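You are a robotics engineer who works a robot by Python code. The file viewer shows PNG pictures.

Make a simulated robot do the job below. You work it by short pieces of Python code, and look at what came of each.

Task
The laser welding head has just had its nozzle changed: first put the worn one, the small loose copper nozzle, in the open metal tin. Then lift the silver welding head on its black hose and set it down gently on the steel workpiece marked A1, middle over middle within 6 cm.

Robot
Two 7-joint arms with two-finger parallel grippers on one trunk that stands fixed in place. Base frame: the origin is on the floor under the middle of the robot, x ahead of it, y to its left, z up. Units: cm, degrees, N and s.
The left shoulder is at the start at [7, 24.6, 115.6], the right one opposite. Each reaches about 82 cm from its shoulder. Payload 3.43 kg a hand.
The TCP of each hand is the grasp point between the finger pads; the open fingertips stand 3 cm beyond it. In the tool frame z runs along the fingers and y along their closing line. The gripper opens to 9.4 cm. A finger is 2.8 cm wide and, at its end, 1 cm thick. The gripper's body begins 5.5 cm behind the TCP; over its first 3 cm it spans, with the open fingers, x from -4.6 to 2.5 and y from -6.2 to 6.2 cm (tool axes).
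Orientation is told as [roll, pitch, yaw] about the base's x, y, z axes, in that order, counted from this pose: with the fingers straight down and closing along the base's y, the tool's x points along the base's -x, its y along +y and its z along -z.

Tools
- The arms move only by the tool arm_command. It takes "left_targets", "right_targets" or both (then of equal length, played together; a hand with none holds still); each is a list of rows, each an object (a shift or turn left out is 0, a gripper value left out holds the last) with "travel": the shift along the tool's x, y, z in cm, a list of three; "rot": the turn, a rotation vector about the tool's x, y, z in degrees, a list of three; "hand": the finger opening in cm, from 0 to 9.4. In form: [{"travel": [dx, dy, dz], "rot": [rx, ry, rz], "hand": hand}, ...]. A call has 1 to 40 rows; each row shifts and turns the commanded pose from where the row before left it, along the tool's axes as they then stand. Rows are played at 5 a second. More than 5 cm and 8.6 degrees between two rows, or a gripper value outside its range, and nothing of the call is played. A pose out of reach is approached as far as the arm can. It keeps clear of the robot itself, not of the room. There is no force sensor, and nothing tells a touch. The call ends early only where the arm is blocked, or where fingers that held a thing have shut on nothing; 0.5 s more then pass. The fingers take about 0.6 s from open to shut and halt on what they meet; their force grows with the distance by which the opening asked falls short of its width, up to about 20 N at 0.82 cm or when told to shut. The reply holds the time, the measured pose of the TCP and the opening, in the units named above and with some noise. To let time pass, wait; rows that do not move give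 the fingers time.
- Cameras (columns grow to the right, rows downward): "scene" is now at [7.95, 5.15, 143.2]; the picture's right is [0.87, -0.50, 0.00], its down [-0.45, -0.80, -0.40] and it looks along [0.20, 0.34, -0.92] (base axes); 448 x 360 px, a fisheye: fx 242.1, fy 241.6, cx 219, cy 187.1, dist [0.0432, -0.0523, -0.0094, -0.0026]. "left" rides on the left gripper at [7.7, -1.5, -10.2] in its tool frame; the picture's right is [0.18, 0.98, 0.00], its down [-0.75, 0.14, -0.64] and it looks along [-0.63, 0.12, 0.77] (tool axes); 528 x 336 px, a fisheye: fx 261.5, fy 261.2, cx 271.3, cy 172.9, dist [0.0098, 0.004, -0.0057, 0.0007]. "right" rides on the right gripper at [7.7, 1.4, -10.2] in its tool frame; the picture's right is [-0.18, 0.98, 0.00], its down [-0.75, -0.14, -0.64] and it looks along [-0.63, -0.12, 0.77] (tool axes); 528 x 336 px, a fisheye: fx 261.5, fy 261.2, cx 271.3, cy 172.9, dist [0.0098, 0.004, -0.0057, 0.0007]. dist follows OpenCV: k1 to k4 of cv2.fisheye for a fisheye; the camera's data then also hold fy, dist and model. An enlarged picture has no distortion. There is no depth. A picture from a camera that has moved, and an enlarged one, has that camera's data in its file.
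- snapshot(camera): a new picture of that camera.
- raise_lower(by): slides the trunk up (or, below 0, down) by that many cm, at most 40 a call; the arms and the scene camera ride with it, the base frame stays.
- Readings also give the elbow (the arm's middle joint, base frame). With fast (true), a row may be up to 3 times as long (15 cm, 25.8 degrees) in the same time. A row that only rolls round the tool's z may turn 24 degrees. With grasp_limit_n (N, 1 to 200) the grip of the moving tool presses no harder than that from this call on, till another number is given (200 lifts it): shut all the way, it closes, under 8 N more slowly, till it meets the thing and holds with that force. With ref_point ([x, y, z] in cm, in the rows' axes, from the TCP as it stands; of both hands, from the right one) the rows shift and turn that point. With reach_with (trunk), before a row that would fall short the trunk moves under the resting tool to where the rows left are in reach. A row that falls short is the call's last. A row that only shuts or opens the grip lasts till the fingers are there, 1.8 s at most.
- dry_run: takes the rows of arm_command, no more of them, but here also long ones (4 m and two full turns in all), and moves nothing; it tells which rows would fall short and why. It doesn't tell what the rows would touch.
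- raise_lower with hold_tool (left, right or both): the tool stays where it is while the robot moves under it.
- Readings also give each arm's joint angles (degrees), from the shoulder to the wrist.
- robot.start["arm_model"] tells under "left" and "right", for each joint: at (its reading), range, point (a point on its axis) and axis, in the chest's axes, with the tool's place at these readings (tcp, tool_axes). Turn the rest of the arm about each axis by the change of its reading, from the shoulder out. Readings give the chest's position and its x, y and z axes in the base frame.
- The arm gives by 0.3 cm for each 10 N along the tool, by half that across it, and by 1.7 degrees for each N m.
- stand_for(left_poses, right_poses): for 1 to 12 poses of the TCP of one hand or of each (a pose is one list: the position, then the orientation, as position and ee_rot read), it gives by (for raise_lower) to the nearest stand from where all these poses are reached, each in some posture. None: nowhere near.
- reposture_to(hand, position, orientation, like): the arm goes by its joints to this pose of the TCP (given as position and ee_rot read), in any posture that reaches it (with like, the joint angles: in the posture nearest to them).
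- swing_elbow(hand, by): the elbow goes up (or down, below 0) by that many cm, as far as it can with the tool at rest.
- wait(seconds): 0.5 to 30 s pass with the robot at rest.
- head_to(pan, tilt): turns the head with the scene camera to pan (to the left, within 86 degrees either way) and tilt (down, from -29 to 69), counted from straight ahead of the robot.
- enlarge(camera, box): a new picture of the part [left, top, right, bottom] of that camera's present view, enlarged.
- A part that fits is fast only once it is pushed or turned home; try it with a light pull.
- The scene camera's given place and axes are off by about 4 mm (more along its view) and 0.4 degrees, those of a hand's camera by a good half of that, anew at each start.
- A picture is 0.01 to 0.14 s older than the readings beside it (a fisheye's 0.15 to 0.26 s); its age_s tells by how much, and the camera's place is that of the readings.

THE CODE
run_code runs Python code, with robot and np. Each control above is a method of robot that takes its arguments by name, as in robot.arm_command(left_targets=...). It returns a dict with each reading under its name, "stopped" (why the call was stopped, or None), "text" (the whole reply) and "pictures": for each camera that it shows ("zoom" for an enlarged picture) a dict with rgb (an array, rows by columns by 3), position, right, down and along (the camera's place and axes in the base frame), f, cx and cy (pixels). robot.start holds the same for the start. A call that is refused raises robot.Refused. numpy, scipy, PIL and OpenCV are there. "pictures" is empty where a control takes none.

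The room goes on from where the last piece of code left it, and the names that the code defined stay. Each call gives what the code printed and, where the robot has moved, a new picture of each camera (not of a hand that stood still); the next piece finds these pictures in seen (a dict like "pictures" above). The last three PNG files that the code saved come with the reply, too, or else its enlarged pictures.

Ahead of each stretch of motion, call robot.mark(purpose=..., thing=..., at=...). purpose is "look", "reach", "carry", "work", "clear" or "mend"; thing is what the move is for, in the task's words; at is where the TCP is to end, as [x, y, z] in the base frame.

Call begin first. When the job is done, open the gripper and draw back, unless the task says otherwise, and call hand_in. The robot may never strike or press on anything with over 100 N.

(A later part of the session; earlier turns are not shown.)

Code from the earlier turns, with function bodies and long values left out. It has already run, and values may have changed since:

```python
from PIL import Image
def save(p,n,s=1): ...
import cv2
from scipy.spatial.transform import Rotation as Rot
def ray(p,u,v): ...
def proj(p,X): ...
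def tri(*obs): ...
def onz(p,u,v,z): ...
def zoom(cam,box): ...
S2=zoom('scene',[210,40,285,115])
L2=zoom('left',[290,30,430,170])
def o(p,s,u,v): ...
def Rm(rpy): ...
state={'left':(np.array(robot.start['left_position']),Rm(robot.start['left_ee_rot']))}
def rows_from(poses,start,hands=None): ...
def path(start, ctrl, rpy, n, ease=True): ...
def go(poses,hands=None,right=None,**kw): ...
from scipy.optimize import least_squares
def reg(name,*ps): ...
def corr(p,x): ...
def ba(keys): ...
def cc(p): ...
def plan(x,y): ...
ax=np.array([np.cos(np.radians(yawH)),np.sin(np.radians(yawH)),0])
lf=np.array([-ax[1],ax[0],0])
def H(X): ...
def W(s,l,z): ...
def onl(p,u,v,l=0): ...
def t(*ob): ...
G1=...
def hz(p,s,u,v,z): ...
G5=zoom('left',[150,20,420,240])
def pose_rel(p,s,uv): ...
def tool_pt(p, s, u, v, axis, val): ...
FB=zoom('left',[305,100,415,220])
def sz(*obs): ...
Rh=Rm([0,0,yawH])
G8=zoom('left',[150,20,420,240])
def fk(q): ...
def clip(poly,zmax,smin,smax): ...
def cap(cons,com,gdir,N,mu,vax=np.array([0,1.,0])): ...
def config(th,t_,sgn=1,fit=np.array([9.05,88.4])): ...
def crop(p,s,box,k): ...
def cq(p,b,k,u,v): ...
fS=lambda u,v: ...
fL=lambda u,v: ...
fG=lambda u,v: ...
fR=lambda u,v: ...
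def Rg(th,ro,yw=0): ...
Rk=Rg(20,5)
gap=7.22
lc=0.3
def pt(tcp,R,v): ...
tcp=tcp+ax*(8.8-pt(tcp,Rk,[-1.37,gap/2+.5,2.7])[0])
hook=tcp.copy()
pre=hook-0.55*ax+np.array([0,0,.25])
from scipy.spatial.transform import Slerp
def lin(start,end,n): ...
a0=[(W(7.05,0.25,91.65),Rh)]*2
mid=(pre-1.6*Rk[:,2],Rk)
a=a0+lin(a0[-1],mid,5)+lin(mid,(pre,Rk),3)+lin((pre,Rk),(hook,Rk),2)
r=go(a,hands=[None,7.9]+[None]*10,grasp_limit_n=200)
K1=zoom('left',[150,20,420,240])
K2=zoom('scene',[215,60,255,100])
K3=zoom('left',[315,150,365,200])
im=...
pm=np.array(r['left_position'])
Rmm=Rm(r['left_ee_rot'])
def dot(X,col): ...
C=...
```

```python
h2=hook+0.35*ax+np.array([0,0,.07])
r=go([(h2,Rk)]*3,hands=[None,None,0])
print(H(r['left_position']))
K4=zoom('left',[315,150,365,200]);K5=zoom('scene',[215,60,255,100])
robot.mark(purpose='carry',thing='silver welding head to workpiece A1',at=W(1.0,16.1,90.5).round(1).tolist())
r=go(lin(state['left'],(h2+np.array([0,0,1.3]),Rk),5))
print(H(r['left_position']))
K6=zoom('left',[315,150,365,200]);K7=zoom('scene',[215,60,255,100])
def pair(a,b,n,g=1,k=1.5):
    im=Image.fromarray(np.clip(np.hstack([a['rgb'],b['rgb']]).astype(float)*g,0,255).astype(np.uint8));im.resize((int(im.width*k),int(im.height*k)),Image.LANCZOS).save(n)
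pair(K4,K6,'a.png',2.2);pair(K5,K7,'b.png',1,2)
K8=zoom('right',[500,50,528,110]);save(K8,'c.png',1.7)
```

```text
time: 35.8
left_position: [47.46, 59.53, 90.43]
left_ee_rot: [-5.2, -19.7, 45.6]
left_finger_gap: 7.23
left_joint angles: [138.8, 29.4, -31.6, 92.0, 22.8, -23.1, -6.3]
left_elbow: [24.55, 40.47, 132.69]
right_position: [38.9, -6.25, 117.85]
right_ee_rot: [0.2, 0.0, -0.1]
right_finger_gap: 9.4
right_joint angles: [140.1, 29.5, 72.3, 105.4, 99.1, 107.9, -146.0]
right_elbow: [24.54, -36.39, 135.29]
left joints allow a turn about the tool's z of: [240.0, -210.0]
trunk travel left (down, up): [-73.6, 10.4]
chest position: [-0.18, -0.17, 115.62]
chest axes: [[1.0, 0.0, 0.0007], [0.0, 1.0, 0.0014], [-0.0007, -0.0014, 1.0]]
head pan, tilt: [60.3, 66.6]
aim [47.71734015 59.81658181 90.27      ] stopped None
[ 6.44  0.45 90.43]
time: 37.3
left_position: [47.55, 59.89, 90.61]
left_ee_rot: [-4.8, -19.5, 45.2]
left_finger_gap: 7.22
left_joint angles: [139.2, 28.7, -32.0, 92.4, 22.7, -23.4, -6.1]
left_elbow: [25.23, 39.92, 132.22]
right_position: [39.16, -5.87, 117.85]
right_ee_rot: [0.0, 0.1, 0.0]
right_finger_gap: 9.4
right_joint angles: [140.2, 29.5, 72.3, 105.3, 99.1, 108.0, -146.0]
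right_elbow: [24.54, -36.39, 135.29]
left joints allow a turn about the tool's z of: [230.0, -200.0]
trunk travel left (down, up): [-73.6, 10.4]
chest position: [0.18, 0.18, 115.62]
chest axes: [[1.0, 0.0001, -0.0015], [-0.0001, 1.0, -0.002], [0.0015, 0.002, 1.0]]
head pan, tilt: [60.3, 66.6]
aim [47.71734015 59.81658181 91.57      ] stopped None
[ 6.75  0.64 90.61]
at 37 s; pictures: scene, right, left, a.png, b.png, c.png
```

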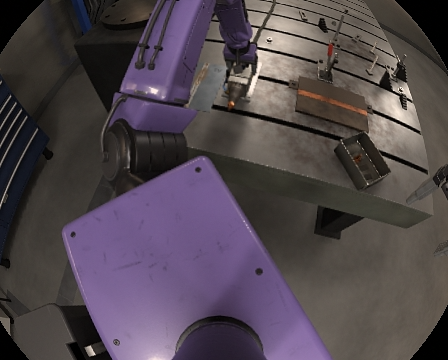

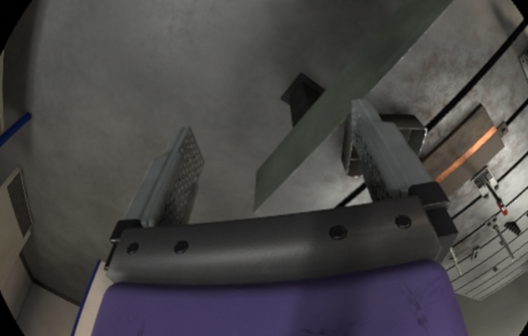

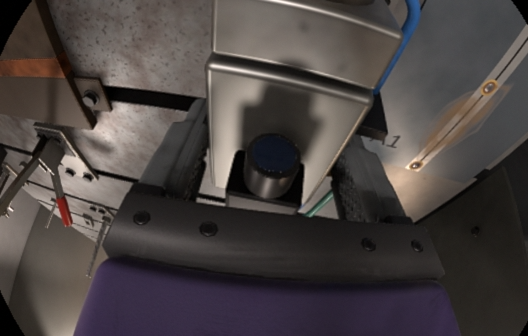

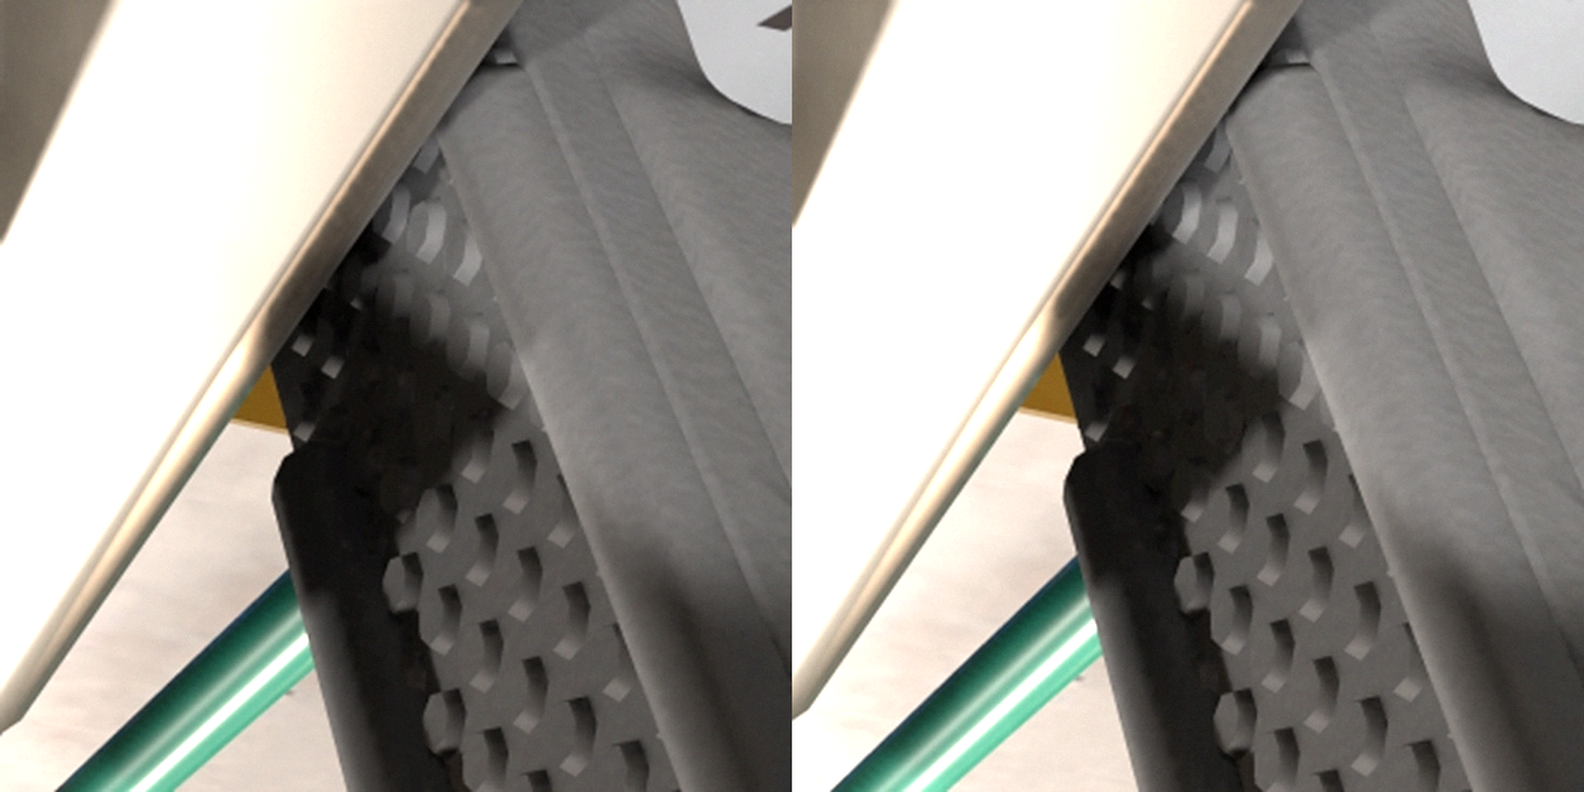

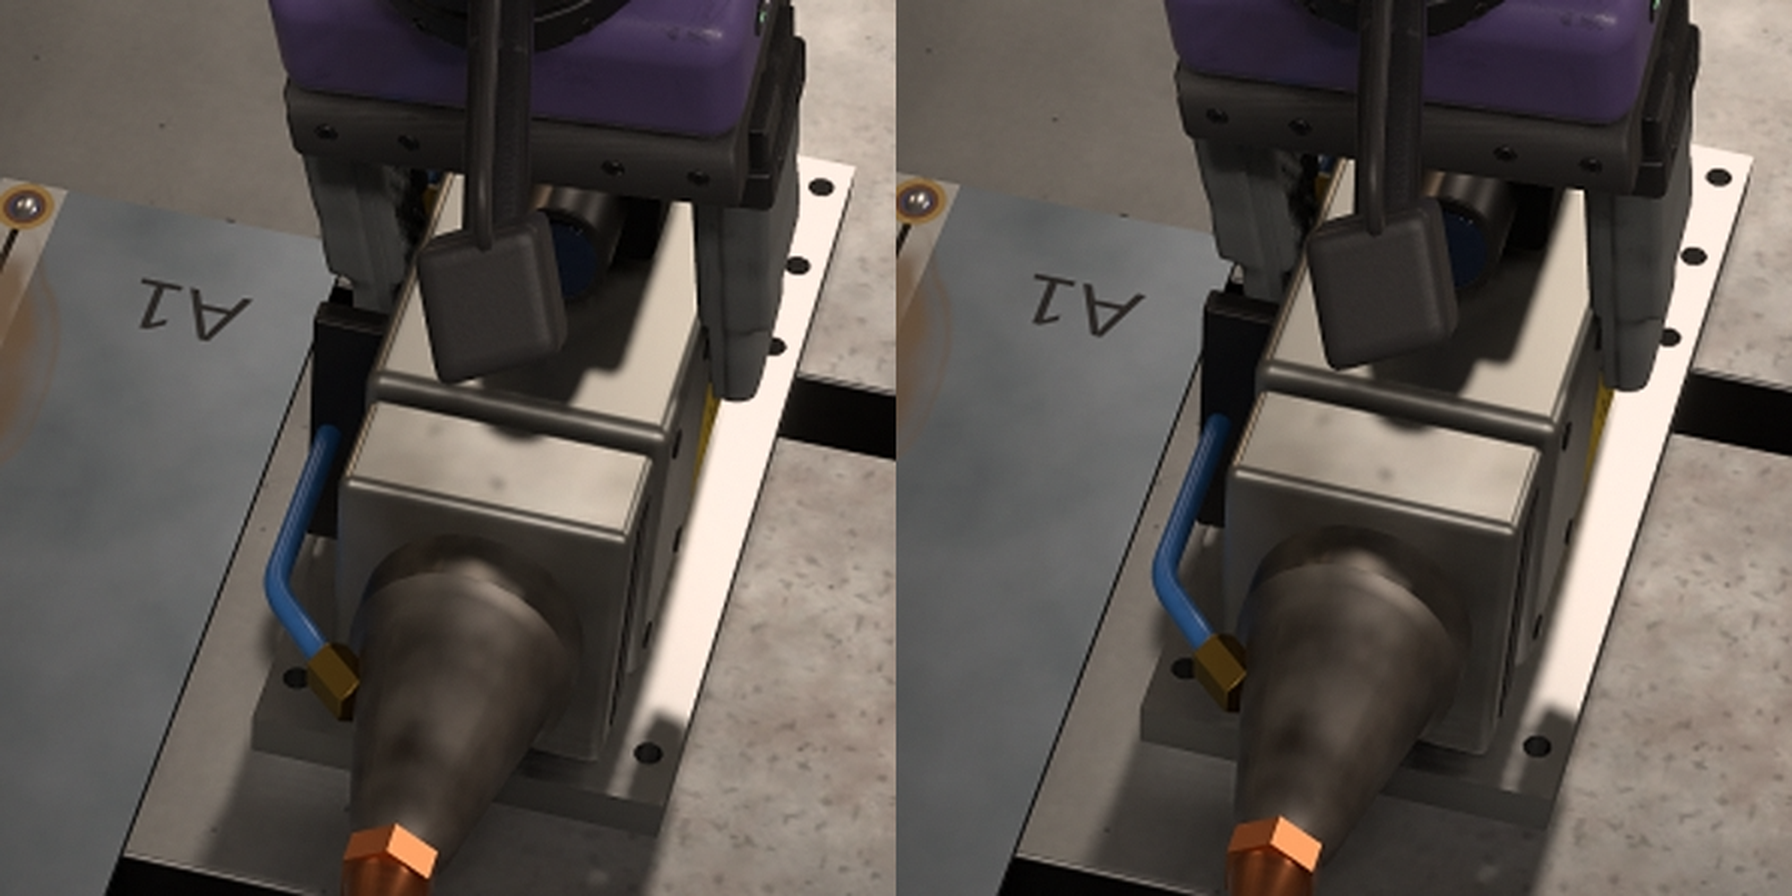

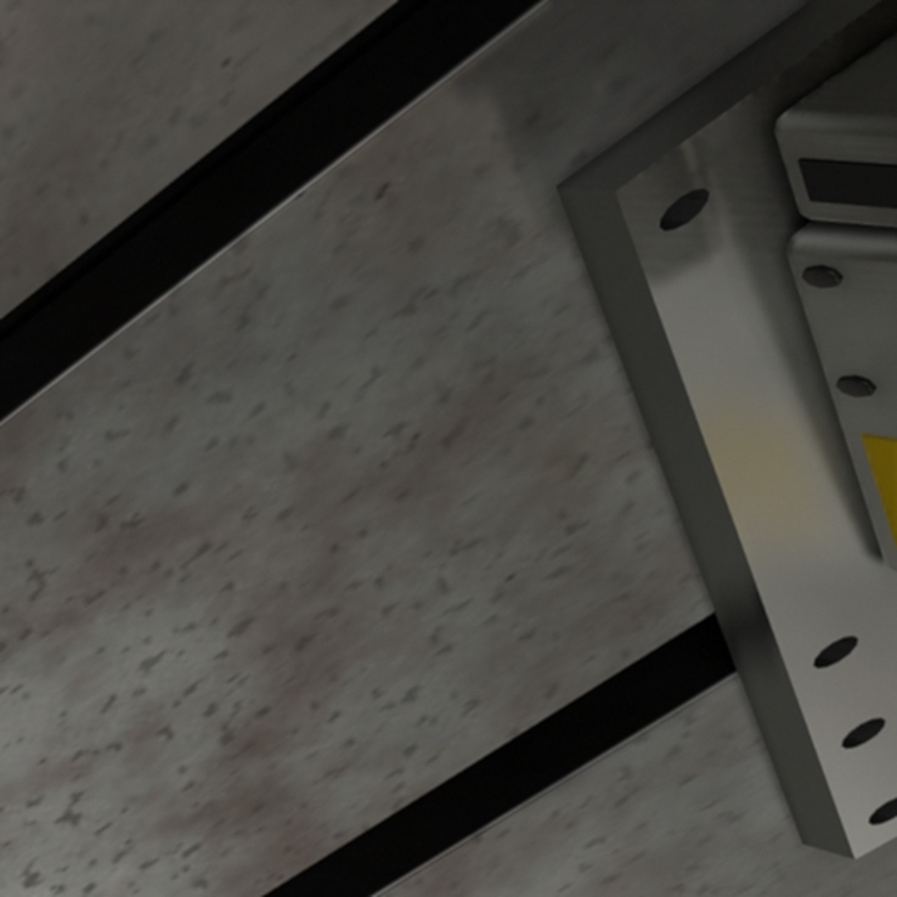

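```python
def look(tag=''):
    global KA,KB,KC
    A_=zoom('left',[315,150,365,200]);B_=zoom('scene',[215,60,255,100]);C_=zoom('right',[500,50,528,110])
    pair(KA,A_,'a.png',2.2,1.3);pair(KB,B_,'b.png',1,1.7);pair(KC,C_,'c.png',1.3,1.3);KA,KB,KC=A_,B_,C_
KA,KB,KC=K6,K7,K8
r=go(lin(state['left'],(h2+np.array([0,0,1.75]),Rk),3))
print(H(r['left_position']));look()
```

```text
time: 38.5
left_position: [47.53, 59.79, 91.44]
left_ee_rot: [-4.2, -19.8, 45.2]
left_finger_gap: 7.11
left_joint angles: [139.7, 27.4, -32.7, 92.6, 22.8, -23.9, -5.2]
left_elbow: [24.96, 39.45, 133.18]
right_position: [39.12, -5.92, 117.82]
right_ee_rot: [0.0, 0.1, 0.0]
right_finger_gap: 9.4
right_joint angles: [140.2, 29.5, 72.3, 105.4, 99.1, 107.9, -146.0]
right_elbow: [24.54, -36.39, 135.29]
left joints allow a turn about the tool's z of: [230.0, -200.0]
trunk travel left (down, up): [-73.6, 10.4]
chest position: [0.15, 0.14, 115.64]
chest axes: [[1.0, 0.0, -0.0011], [0.0, 1.0, -0.0016], [0.0011, 0.0016, 1.0]]
head pan, tilt: [60.3, 66.6]
aim [47.71734015 59.81658181 92.02      ] stopped None
[ 6.67  0.58 91.44]
at 38 s; pictures: scene, left, a.png, b.png, c.png
```

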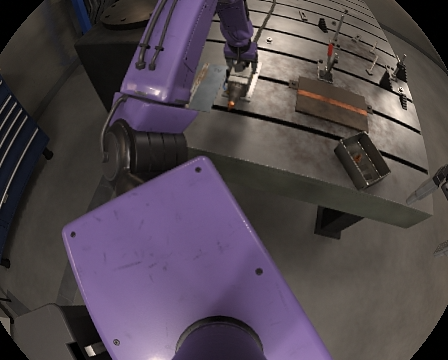

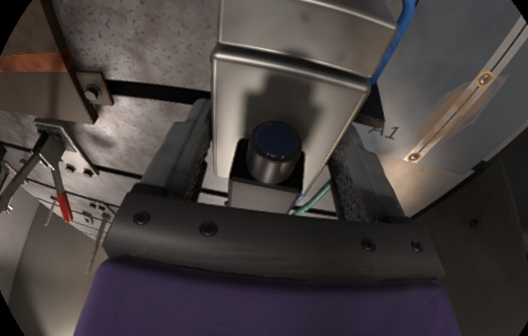

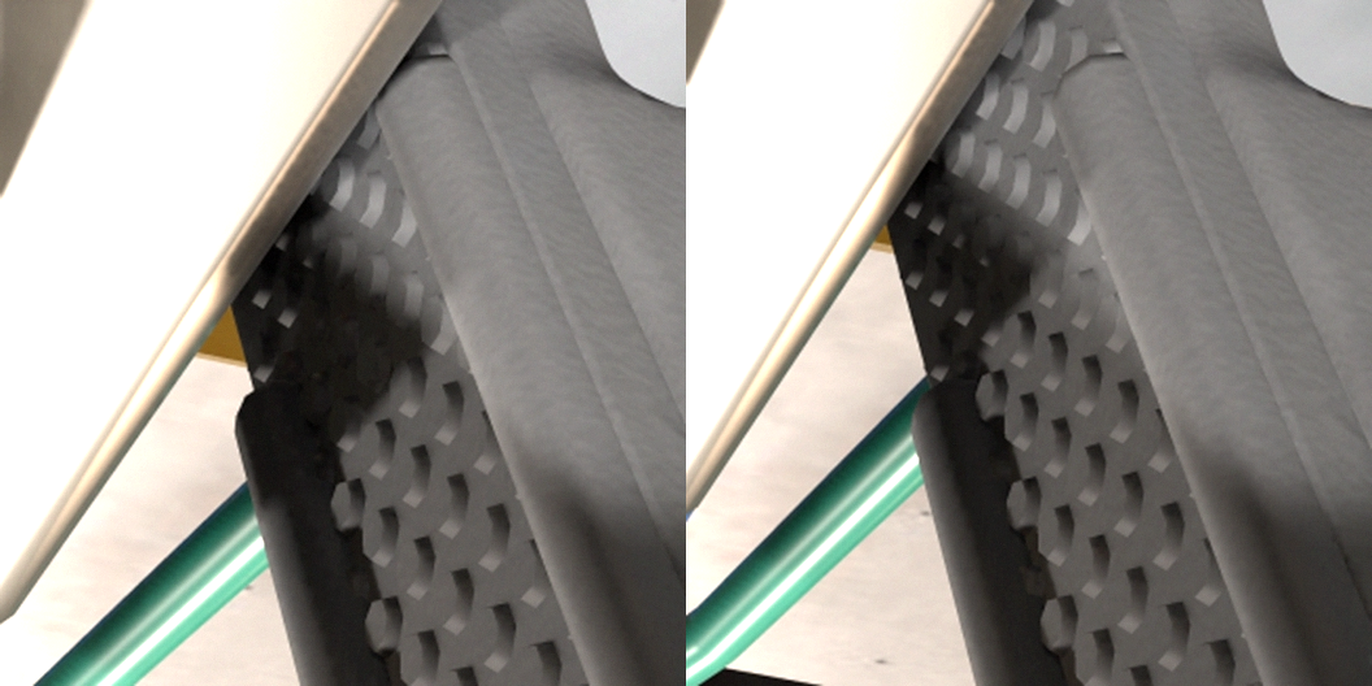

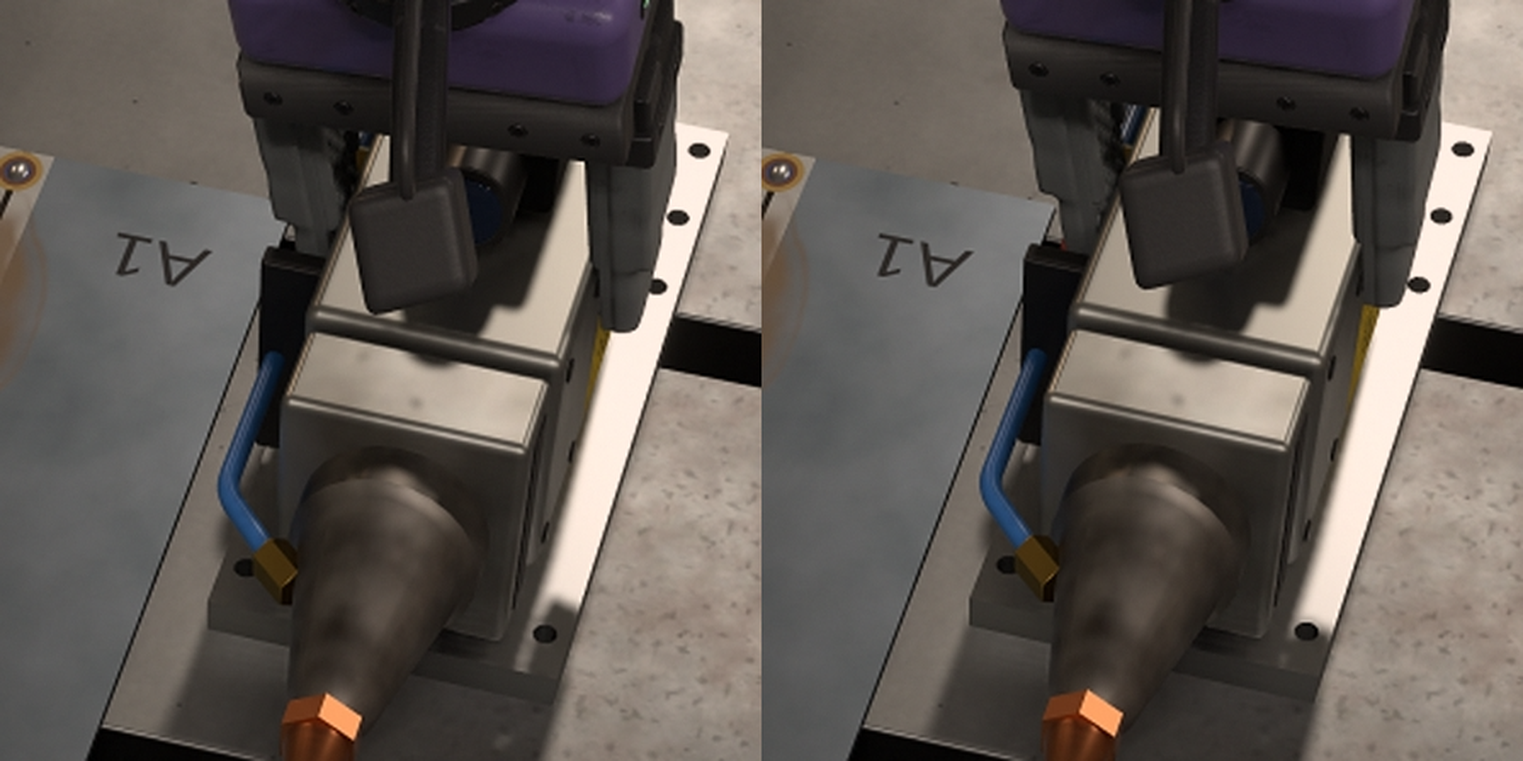

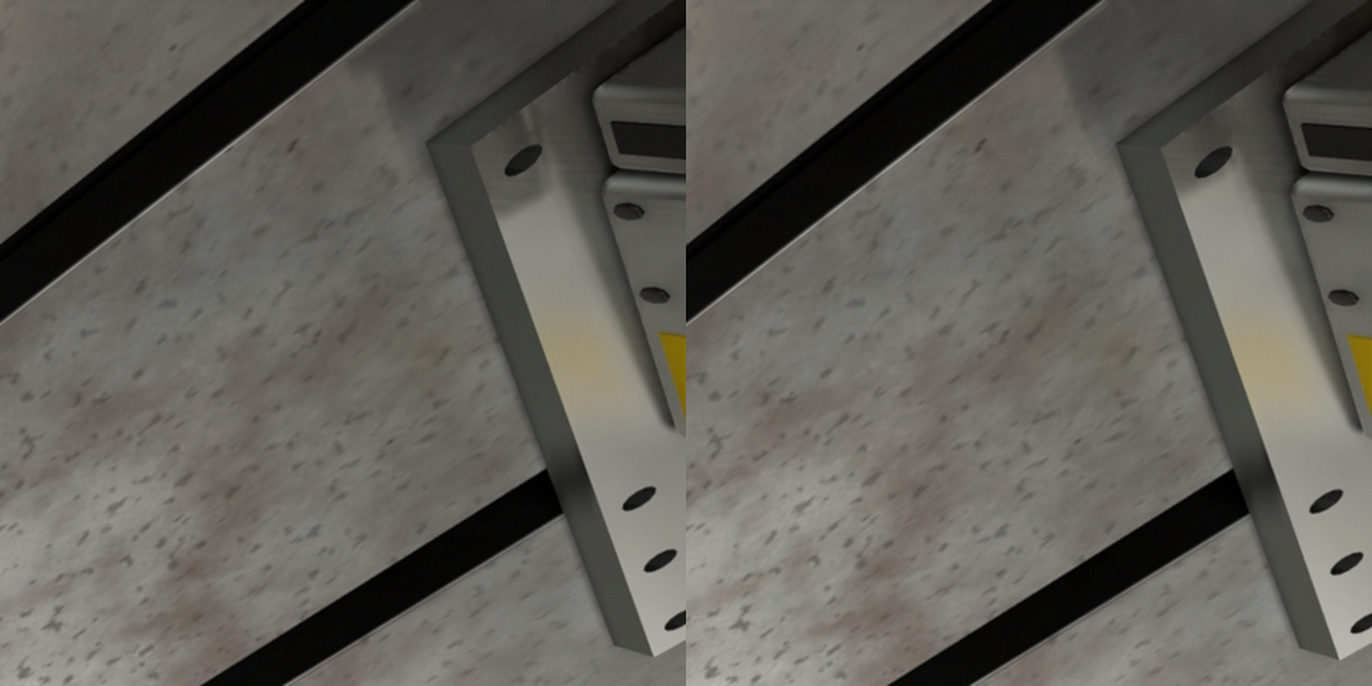

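```python
Ac=(Rmm.T@np.array([K3['right'],K3['down'],K3['along']]).T).T;print(Ac.round(4))
print('rear edge K3',tool_pt(K3,2,412,385,1,4.18),tool_pt(K3,2,476,612,1,4.18))
print('rear edge FB',tool_pt(FB,1.7,162,470,1,3.75),tool_pt(FB,1.7,190,585,1,3.75))
print('G1 tips',[tool_pt(G1,2,*q,2,3.0) for q in [(161,471),(781,575),(164,640),(717,718)]])
# structure of the head from the hand camera only, free camera poses
obs={
'G1':(G1,2,dict(fbRr=(338,128),fbLr=(691,201),fbLf=(740,24),bR=(323,168),bL=(686,240),lens=(481,397),bro=(748,361),brr=(737,391),brl=(556,697),brR=(281,657),cfR=(368,518),cfL=(553,547),ffu=(647,567),ftop=(644,589))),
'G5':(G5,2,dict(fbRf=(338,11),fbLf=(811,122),fbRr=(322,240),fbLr=(741,325),bR=(310,288),bL=(733,370),lens=(495,546),bro=(795,494),brr=(781,525),brR=(277,787),brl=(568,822),cfR=(360,692),cfL=(574,718))),
'G8':(G8,2,dict(fbLf=(902,103),fbRr=(292,247),fbLr=(801,353),bR=(277,310),bL=(791,405),lens=(504,619),bro=(854,546),brr=(838,580))),
'K1':(K1,1.7,dict(fbRf=(203,96),fbLf=(757,224),fbRr=(217,300),fbLr=(657,394),bR=(210,342),bL=(643,439),lens=(386,580),bro=(703,516),brr=(688,536),brR=(236,656))),
'L2':(L2,1.7,dict(fbRf=(175,418),fbLf=(364,295),fbRr=(210,481),fbLr=(396,364),bR=(215,499),bL=(407,378),lens=(357,532),bro=(488,393),brr=(491,409),brl=(514,625),cfR=(337,628),cfL=(448,571),ffu=(515.5,513),ftop=(523,532))),
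'S2':(S2,2,dict(fbRf=(434,578),fbLf=(248,541),bR=(459,510),bL=(268,474),lens=(384,392),brl=(337,276),brR=(520,309),cfR=(457,322),cfL=(353,308),ffu=(270.3,358.8),ftop=(276.8,339.5),bro=(225,433)))}
kn=sorted({k for v in obs.values() for k in v[2]})
X0=np.array([tri(*[o(v[0],v[1],*v[2][k]) for v in obs.values() if k in v[2]])[0] for k in kn])
def f(x):
    c=x[:36].reshape(6,6);X=dict(zip(kn,x[36:].reshape(-1,3)));res=[]
    for ci,(p,s_,d) in zip(c,obs.values()):
        q=corr(p,ci);res+=list(ci[:3]/.5)+list(ci[3:]/.25)
        for k,uv in d.items(): oo,dd=ray(*o(q,s_,*uv));res+=list(np.cross(X[k]-oo,dd)/.04)
    return np.array(res)
sol=least_squares(f,np.r_[np.zeros(36),X0.ravel()],loss='soft_l1');cs=sol.x[:36].reshape(6,6);X=dict(zip(kn,sol.x[36:].reshape(-1,3)))
print(cs.round(2),sol.cost)
for k in kn: print(k,H(X[k]))
q=corr(K1,cs[3]);Aq=np.array([q['right'],q['down'],q['along']]);At=np.array([[0.1835,0.983,0],[-0.7537,0.1407,-0.642],[-0.6311,0.1178,0.7667]])
for k,Y in [('ffu',X['ffu']),('ffl',X['ffu']-[0,0,.62]),('ftop',X['ftop']),('brr',X['brr'])]:
    print(k,'tool',(At.T@(Aq@(Y-q['position']))+[7.7,-1.45,-10.2]).round(2),(proj(corr(K3,cs[3]),Y-.9*lf)*2).round())
```

```text
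[[ 0.1848  0.9828  0.0022]
 [-0.7539  0.1431 -0.6412]
 [-0.6304  0.1168  0.7673]]
rear edge K3 [-1.34  4.18  2.34] [-1.37  4.18  0.99]
rear edge FB [-1.36  3.75  2.74] [-1.41  3.75  1.14]
G1 tips [array([ 1.39, -4.46,  3.  ]), array([1.44, 4.71, 3.  ]), array([-1.43, -4.43,  3.  ]), array([-1.3 ,  4.71,  3.  ])]
[[-0.06  0.32 -0.22  0.05 -0.01  0.21]
 [-0.24  0.18  0.15  0.28  0.01  0.06]
 [-0.09  0.02 -0.09  0.05 -0.04 -0.05]
 [-0.04 -0.07 -0.27  0.03 -0.05  0.03]
 [ 0.11 -0.1   0.08 -0.04  0.08 -0.01]
 [-0.38  0.2   0.37  0.19 -0.07 -0.61]] 27.984137862596796
bL [ 2.11  3.43 89.58]
bR [ 2.16 -3.02 89.62]
brR [12.11 -3.03 89.76]
brl [12.19  3.56 89.59]
bro [ 3.98  5.42 89.21]
brr [ 4.53  5.4  89.26]
cfL [ 7.05  1.99 92.35]
cfR [ 6.85 -1.52 92.71]
fbLf [-0.96  3.28 89.46]
fbLr [ 1.54  3.36 89.39]
fbRf [-0.9  -2.91 89.49]
fbRr [ 1.53 -2.88 89.53]
ffu [ 9.    5.08 88.36]
ftop [ 9.35  4.98 88.91]
lens [ 4.89  0.24 91.21]
ffu tool [-2.19  4.93  2.58] [297. 486.]
ffl tool [-1.98  4.97  3.17] [301. 365.]
ftop tool [-2.7   4.8   2.19] [244. 632.]
brr tool [1.72 5.07 0.21] [857.  40.]
at 38 s; pictures: none, as the robot has not moved
```

```python
g=W(9.3,0.45,92.95)
robot.mark(purpose='mend',thing='silver welding head (grip on its matt top block after the slip)',at=g.round(1).tolist())
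a0=[(h2+np.array([0,0,1.3]),Rk)]*2
m=(W(8.2,0.45,93.3),Rg(5,1))
a=a0+lin(a0[-1],m,4)+lin(m,(g+[0,0,.2],Rh),2)+[(g+[0,0,.2],Rh),(g,Rh),(g,Rh)]
r=go(a,hands=[None,7.9]+[None]*7+[5.0,0])
print(H(r['left_position']))
N1=zoom('left',[150,20,420,240]);N2=zoom('scene',[215,60,255,100])
r=go(lin(state['left'],(g+[0,0,1.5],Rh),6))
print(H(r['left_position']))
N3=zoom('left',[150,20,420,240]);N4=zoom('scene',[215,60,255,100])
pair(N1,N3,'a.png',1.3,1.5);pair(N2,N4,'b.png',1,1.8)
```

```text
time: 41.9
left_position: [49.49, 61.47, 93.15]
left_ee_rot: [0.0, -0.2, 44.7]
left_finger_gap: 3.8
left_joint angles: [125.1, 29.9, -29.7, 63.0, 29.3, -67.8, 17.0]
left_elbow: [28.54, 40.13, 127.38]
right_position: [39.05, -6.12, 117.9]
right_ee_rot: [0.2, 0.0, 0.0]
right_finger_gap: 9.4
right_joint angles: [140.1, 29.5, 72.3, 105.4, 99.1, 107.9, -146.0]
right_elbow: [24.54, -36.39, 135.29]
left joints allow a turn about the tool's z of: [220.0, -160.0]
trunk travel left (down, up): [-73.6, 10.4]
chest position: [0.03, 0.02, 115.59]
chest axes: [[1.0, 0.0001, 0.0005], [-0.0001, 1.0, 0.0005], [-0.0005, -0.0005, 1.0]]
head pan, tilt: [60.3, 66.6]
aim [49.4824788 61.5587315 92.95     ] stopped None
[ 9.24  0.38 93.15]
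time: 43.5
left_position: [49.44, 61.59, 93.61]
left_ee_rot: [0.0, 0.4, 45.0]
left_finger_gap: 3.8
left_joint angles: [126.2, 29.7, -30.3, 63.5, 29.3, -68.6, 17.7]
left_elbow: [28.15, 40.46, 127.89]
right_position: [39.19, -5.69, 117.81]
right_ee_rot: [0.0, 0.1, 0.0]
right_finger_gap: 9.4
right_joint angles: [140.2, 29.5, 72.3, 105.3, 99.1, 108.0, -146.0]
right_elbow: [24.54, -36.39, 135.29]
left joints allow a turn about the tool's z of: [220.0, -160.0]
trunk travel left (down, up): [-73.6, 10.4]
chest position: [0.23, 0.16, 115.65]
chest axes: [[1.0, 0.0001, -0.0018], [-0.0001, 1.0, -0.002], [0.0018, 0.002, 1.0]]
head pan, tilt: [60.3, 66.6]
aim [49.4824788 61.5587315 94.45     ] stopped None
[ 9.29  0.5  93.61]
at 43 s; pictures: scene, left, a.png, b.png
```

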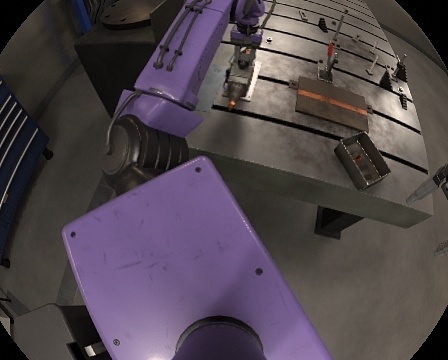

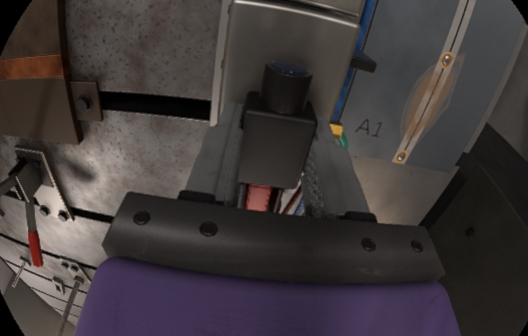

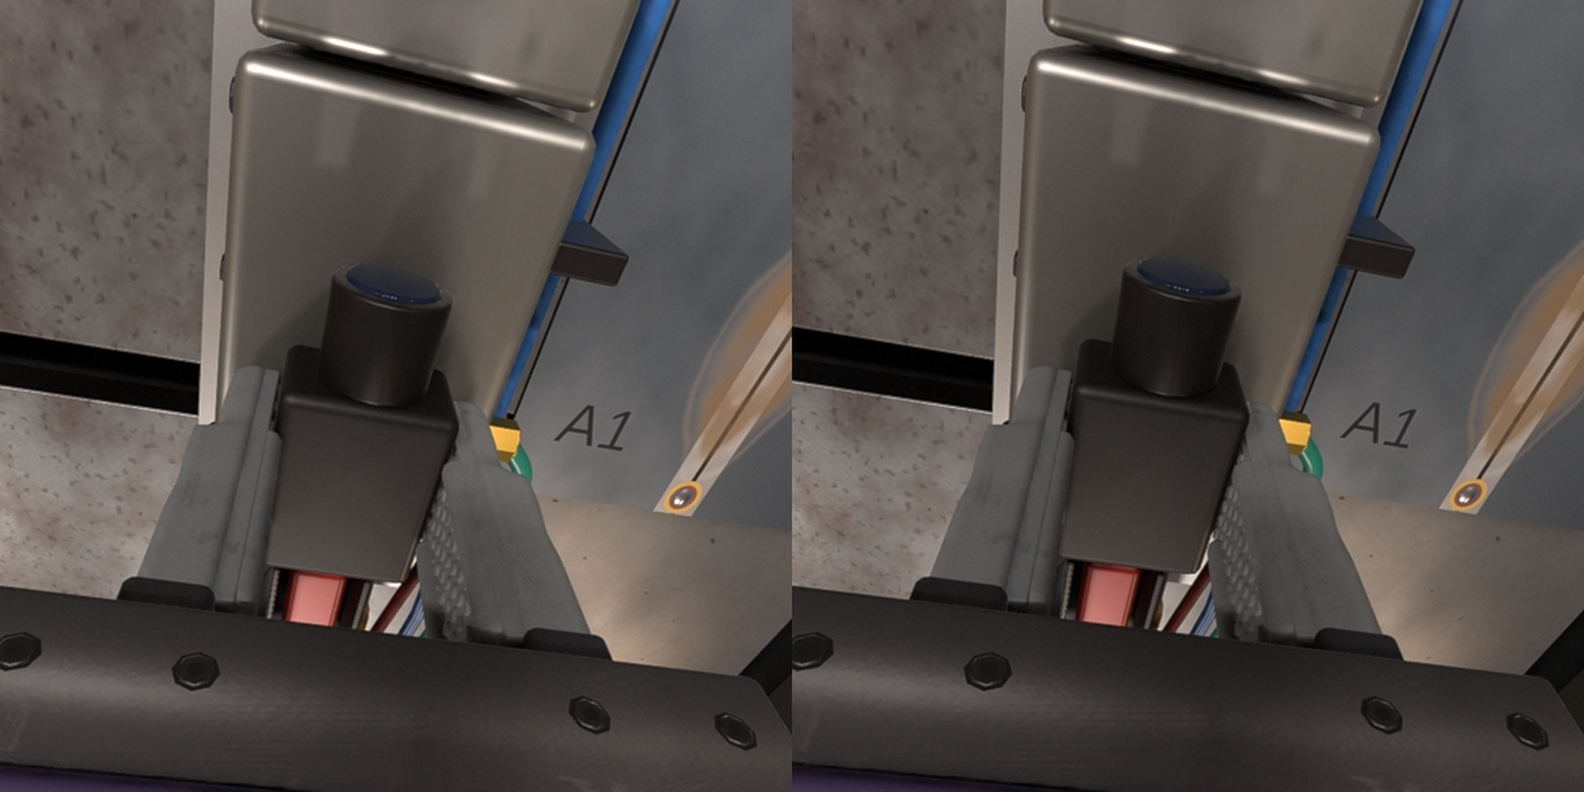

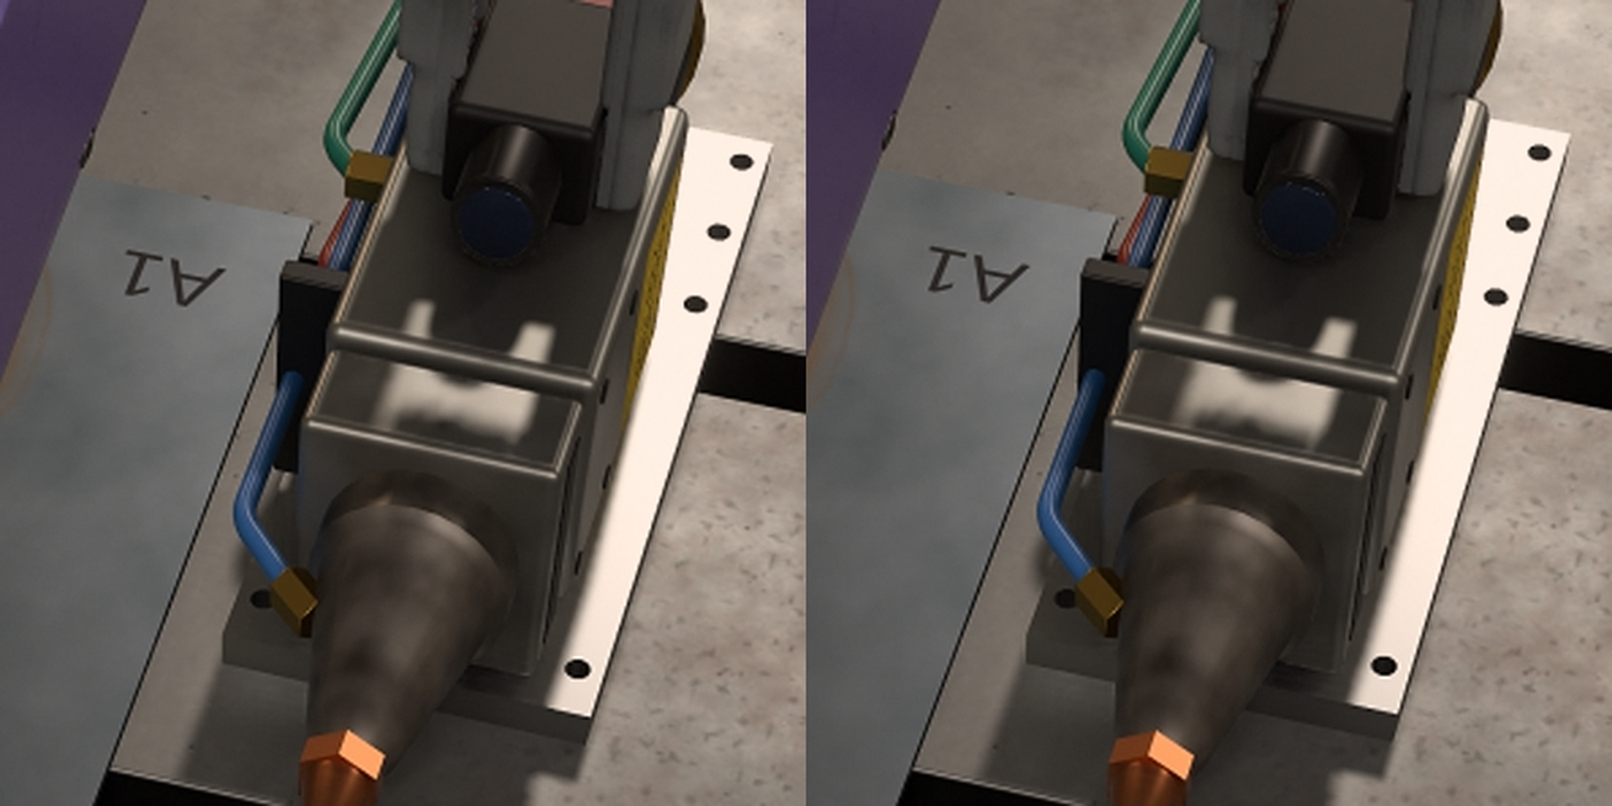

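```python
KA,KB,KC=N3,N4,zoom('right',[500,50,528,110])
def look():
    global KA,KB,KC
    A_=zoom('left',[150,20,420,240]);B_=zoom('scene',[215,60,255,100]);C_=zoom('right',[500,50,528,110])
    pair(KA,A_,'a.png',1.3,1.5);pair(KB,B_,'b.png',1,1.8);pair(KC,C_,'c.png',1.3,1.3);KA,KB,KC=A_,B_,C_
r=go(lin(state['left'],(g+[0,0,2.1],Rh),4))
print(H(r['left_position']));look()
```

```text
time: 44.6
left_position: [49.44, 61.66, 94.51]
left_ee_rot: [0.0, 0.1, 45.0]
left_finger_gap: 3.8
left_joint angles: [127.3, 29.3, -30.7, 63.8, 29.2, -69.2, 18.1]
left_elbow: [27.88, 40.19, 128.26]
right_position: [39.18, -5.68, 117.79]
right_ee_rot: [0.0, 0.1, -0.1]
right_finger_gap: 9.4
right_joint angles: [140.2, 29.5, 72.3, 105.4, 99.1, 107.9, -146.0]
right_elbow: [24.54, -36.39, 135.29]
left joints allow a turn about the tool's z of: [220.0, -160.0]
trunk travel left (down, up): [-73.6, 10.4]
chest position: [0.22, 0.19, 115.65]
chest axes: [[1.0, 0.0, -0.0017], [0.0, 1.0, -0.0023], [0.0017, 0.0023, 1.0]]
head pan, tilt: [60.3, 66.6]
aim [49.4824788 61.5587315 95.05     ] stopped None
[ 9.34  0.55 94.51]
at 45 s; pictures: scene, left, a.png, b.png, c.png
```

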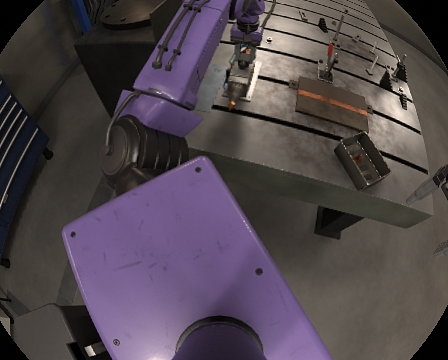

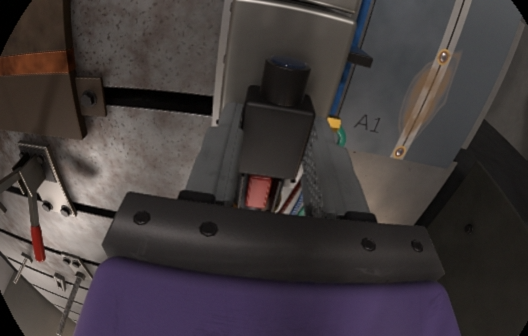

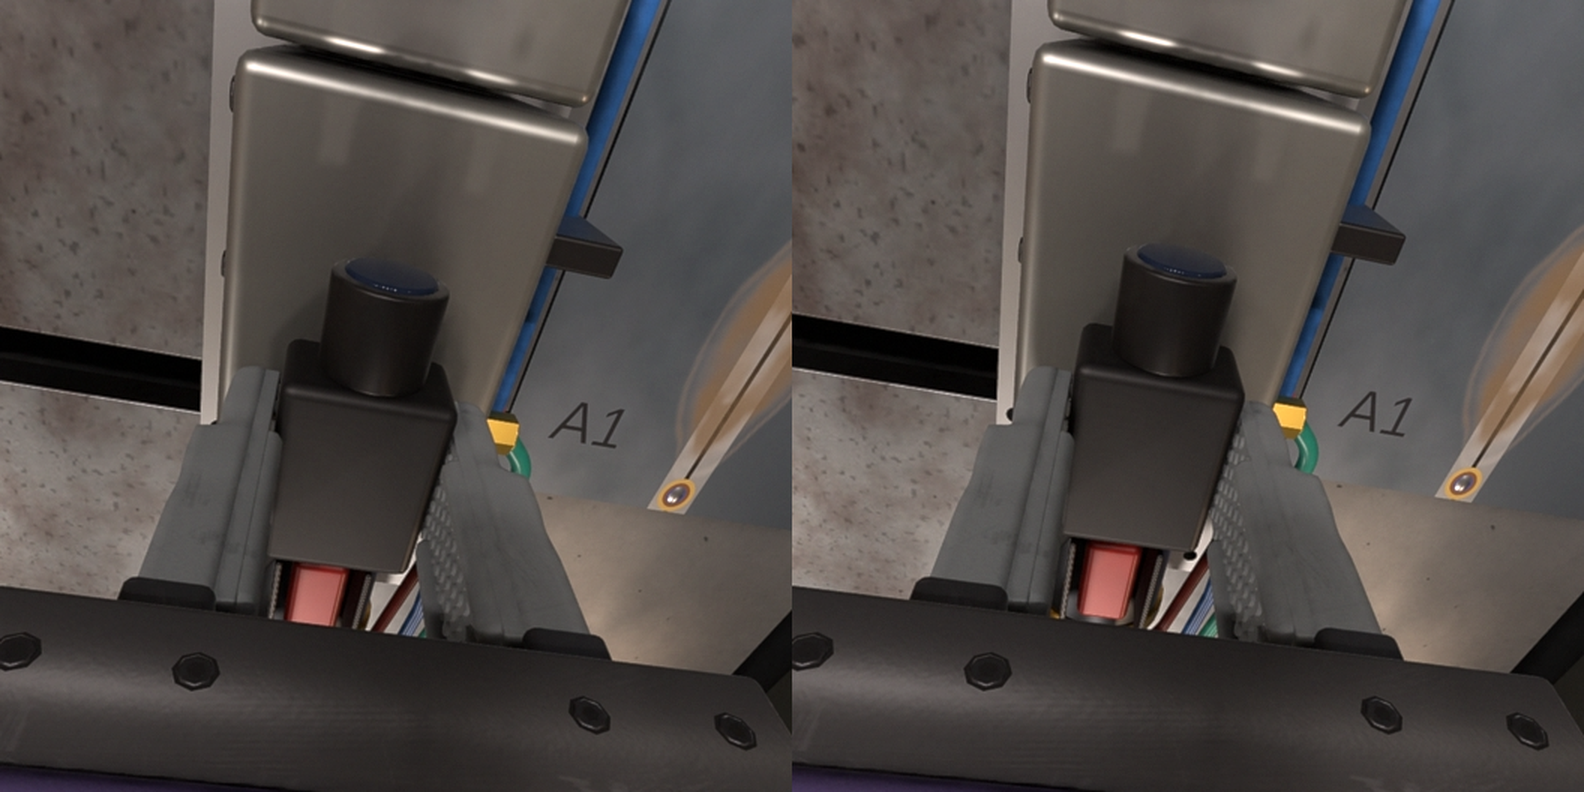

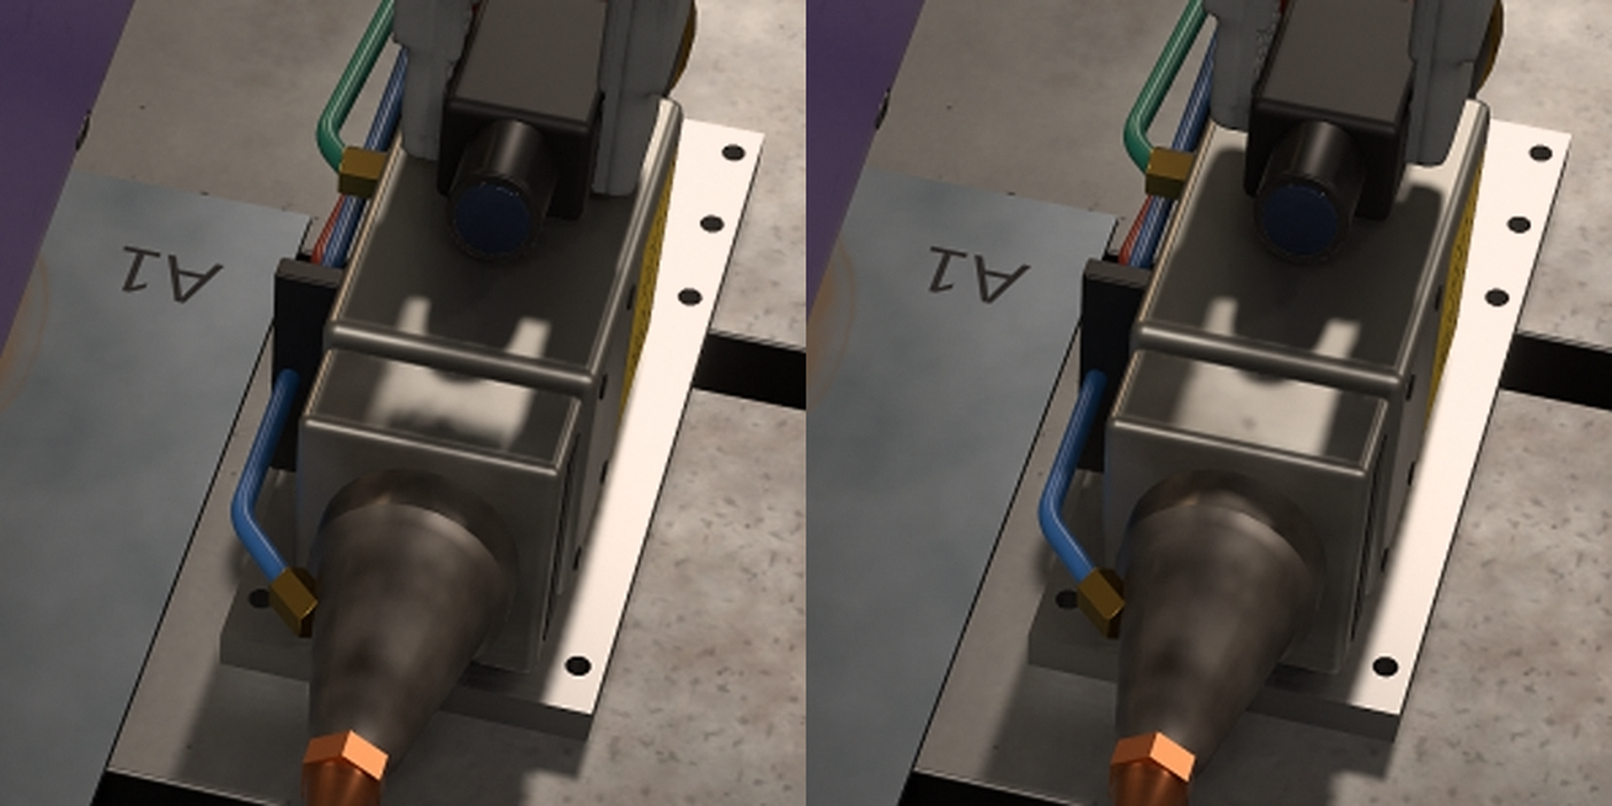

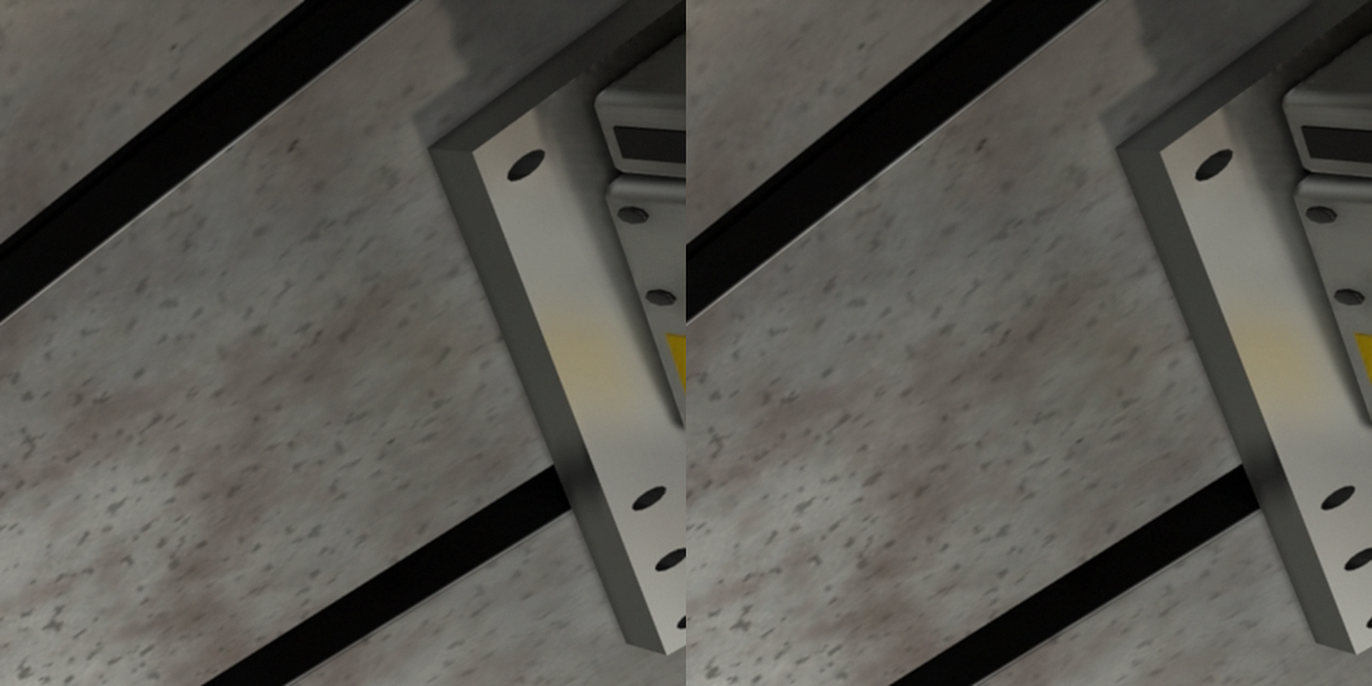

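```python
def deep(s0=7.9,pre=5):
    p=np.radians(pre);v=np.array([0,np.cos(p),np.sin(p)])
    cons=[((s0+d,5.0,86.3),-v,1) for d in (-1.37,1.37)]+[((s0+d,-3.5,z),(0,1,0),-1) for d,z in ((-1.37,84),(1.37,84),(-1.1,86.5),(1.1,86.5))]
    return cons,v
def shallow(s0=7.1):
    return [((s0+d,sd*3.5,z),(0,-sd,0),sd) for d in (-1.37,1.37) for z in (87.3,89.7) for sd in (1,-1)],np.array([0,1.,0])
for nm,(cons,v) in (('deep',deep()),('shallow',shallow()),('hook12',(config(12,.4)[0],np.array([0,1.,0])))):
  for th in (0,30,40,50,60,70):
    gd=np.array([0,-np.sin(np.radians(th)),-np.cos(np.radians(th))])
    print(nm,th,[[cap(cons,np.array([c,0.1,86.]),gd,N,mu,v) for c in (7,8,9,10)] for N,mu in ((20,.4),(10,.8))])
U1=zoom('scene',[290,0,390,110]);U2=zoom('left',[0,110,130,300]);U3=zoom('right',[450,150,528,260])
save(U1,'a.png',2);save(U2,'b.png',1.7);save(U3,'c.png',1.7)
```

```text
deep 0 [[13.9, 13.9, 13.9, 10.0], [14.2, 14.2, 14.2, 10.6]]
deep 30 [[16.4, 16.4, 16.4, 12.4], [17.0, 17.0, 17.0, 13.8]]
deep 40 [[18.8, 18.8, 18.8, 14.5], [18.9, 18.9, 18.9, 16.1]]
deep 50 [[22.7, 22.7, 22.7, 18.0], [19.9, 19.9, 19.9, 17.8]]
deep 60 [[29.8, 29.8, 29.8, 24.3], [21.7, 21.7, 21.7, 18.7]]
deep 70 [[41.4, 41.4, 41.4, 32.8], [20.7, 20.7, 20.7, 17.7]]
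shallow 0 [[15.9, 15.9, 14.6, 10.0], [15.9, 15.9, 14.6, 10.0]]
shallow 30 [[18.3, 18.3, 16.4, 11.6], [13.8, 13.8, 13.7, 11.4]]
shallow 40 [[19.7, 19.7, 18.2, 13.1], [13.0, 13.0, 12.8, 11.9]]
shallow 50 [[19.6, 19.6, 19.1, 15.5], [12.5, 12.5, 12.4, 11.6]]
shallow 60 [[20.1, 20.1, 19.7, 17.5], [12.5, 12.5, 12.4, 11.6]]
shallow 70 [[21.2, 21.2, 20.8, 19.1], [12.9, 12.9, 12.7, 12.0]]
hook12 0 [[19.5, 19.6, 17.8, 14.1], [26.2, 24.8, 21.8, 17.7]]
hook12 30 [[22.2, 22.6, 20.1, 15.5], [37.5, 36.7, 32.9, 28.2]]
hook12 40 [[24.1, 25.5, 21.0, 15.9], [36.0, 31.6, 27.6, 23.4]]
hook12 50 [[24.7, 25.1, 20.8, 16.7], [33.4, 27.5, 23.3, 19.8]]
hook12 60 [[26.1, 25.0, 20.8, 17.5], [31.5, 25.0, 20.7, 17.6]]
hook12 70 [[28.6, 25.5, 21.4, 18.4], [30.6, 23.6, 19.2, 16.1]]
at 45 s; pictures: a.png, b.png, c.png
```

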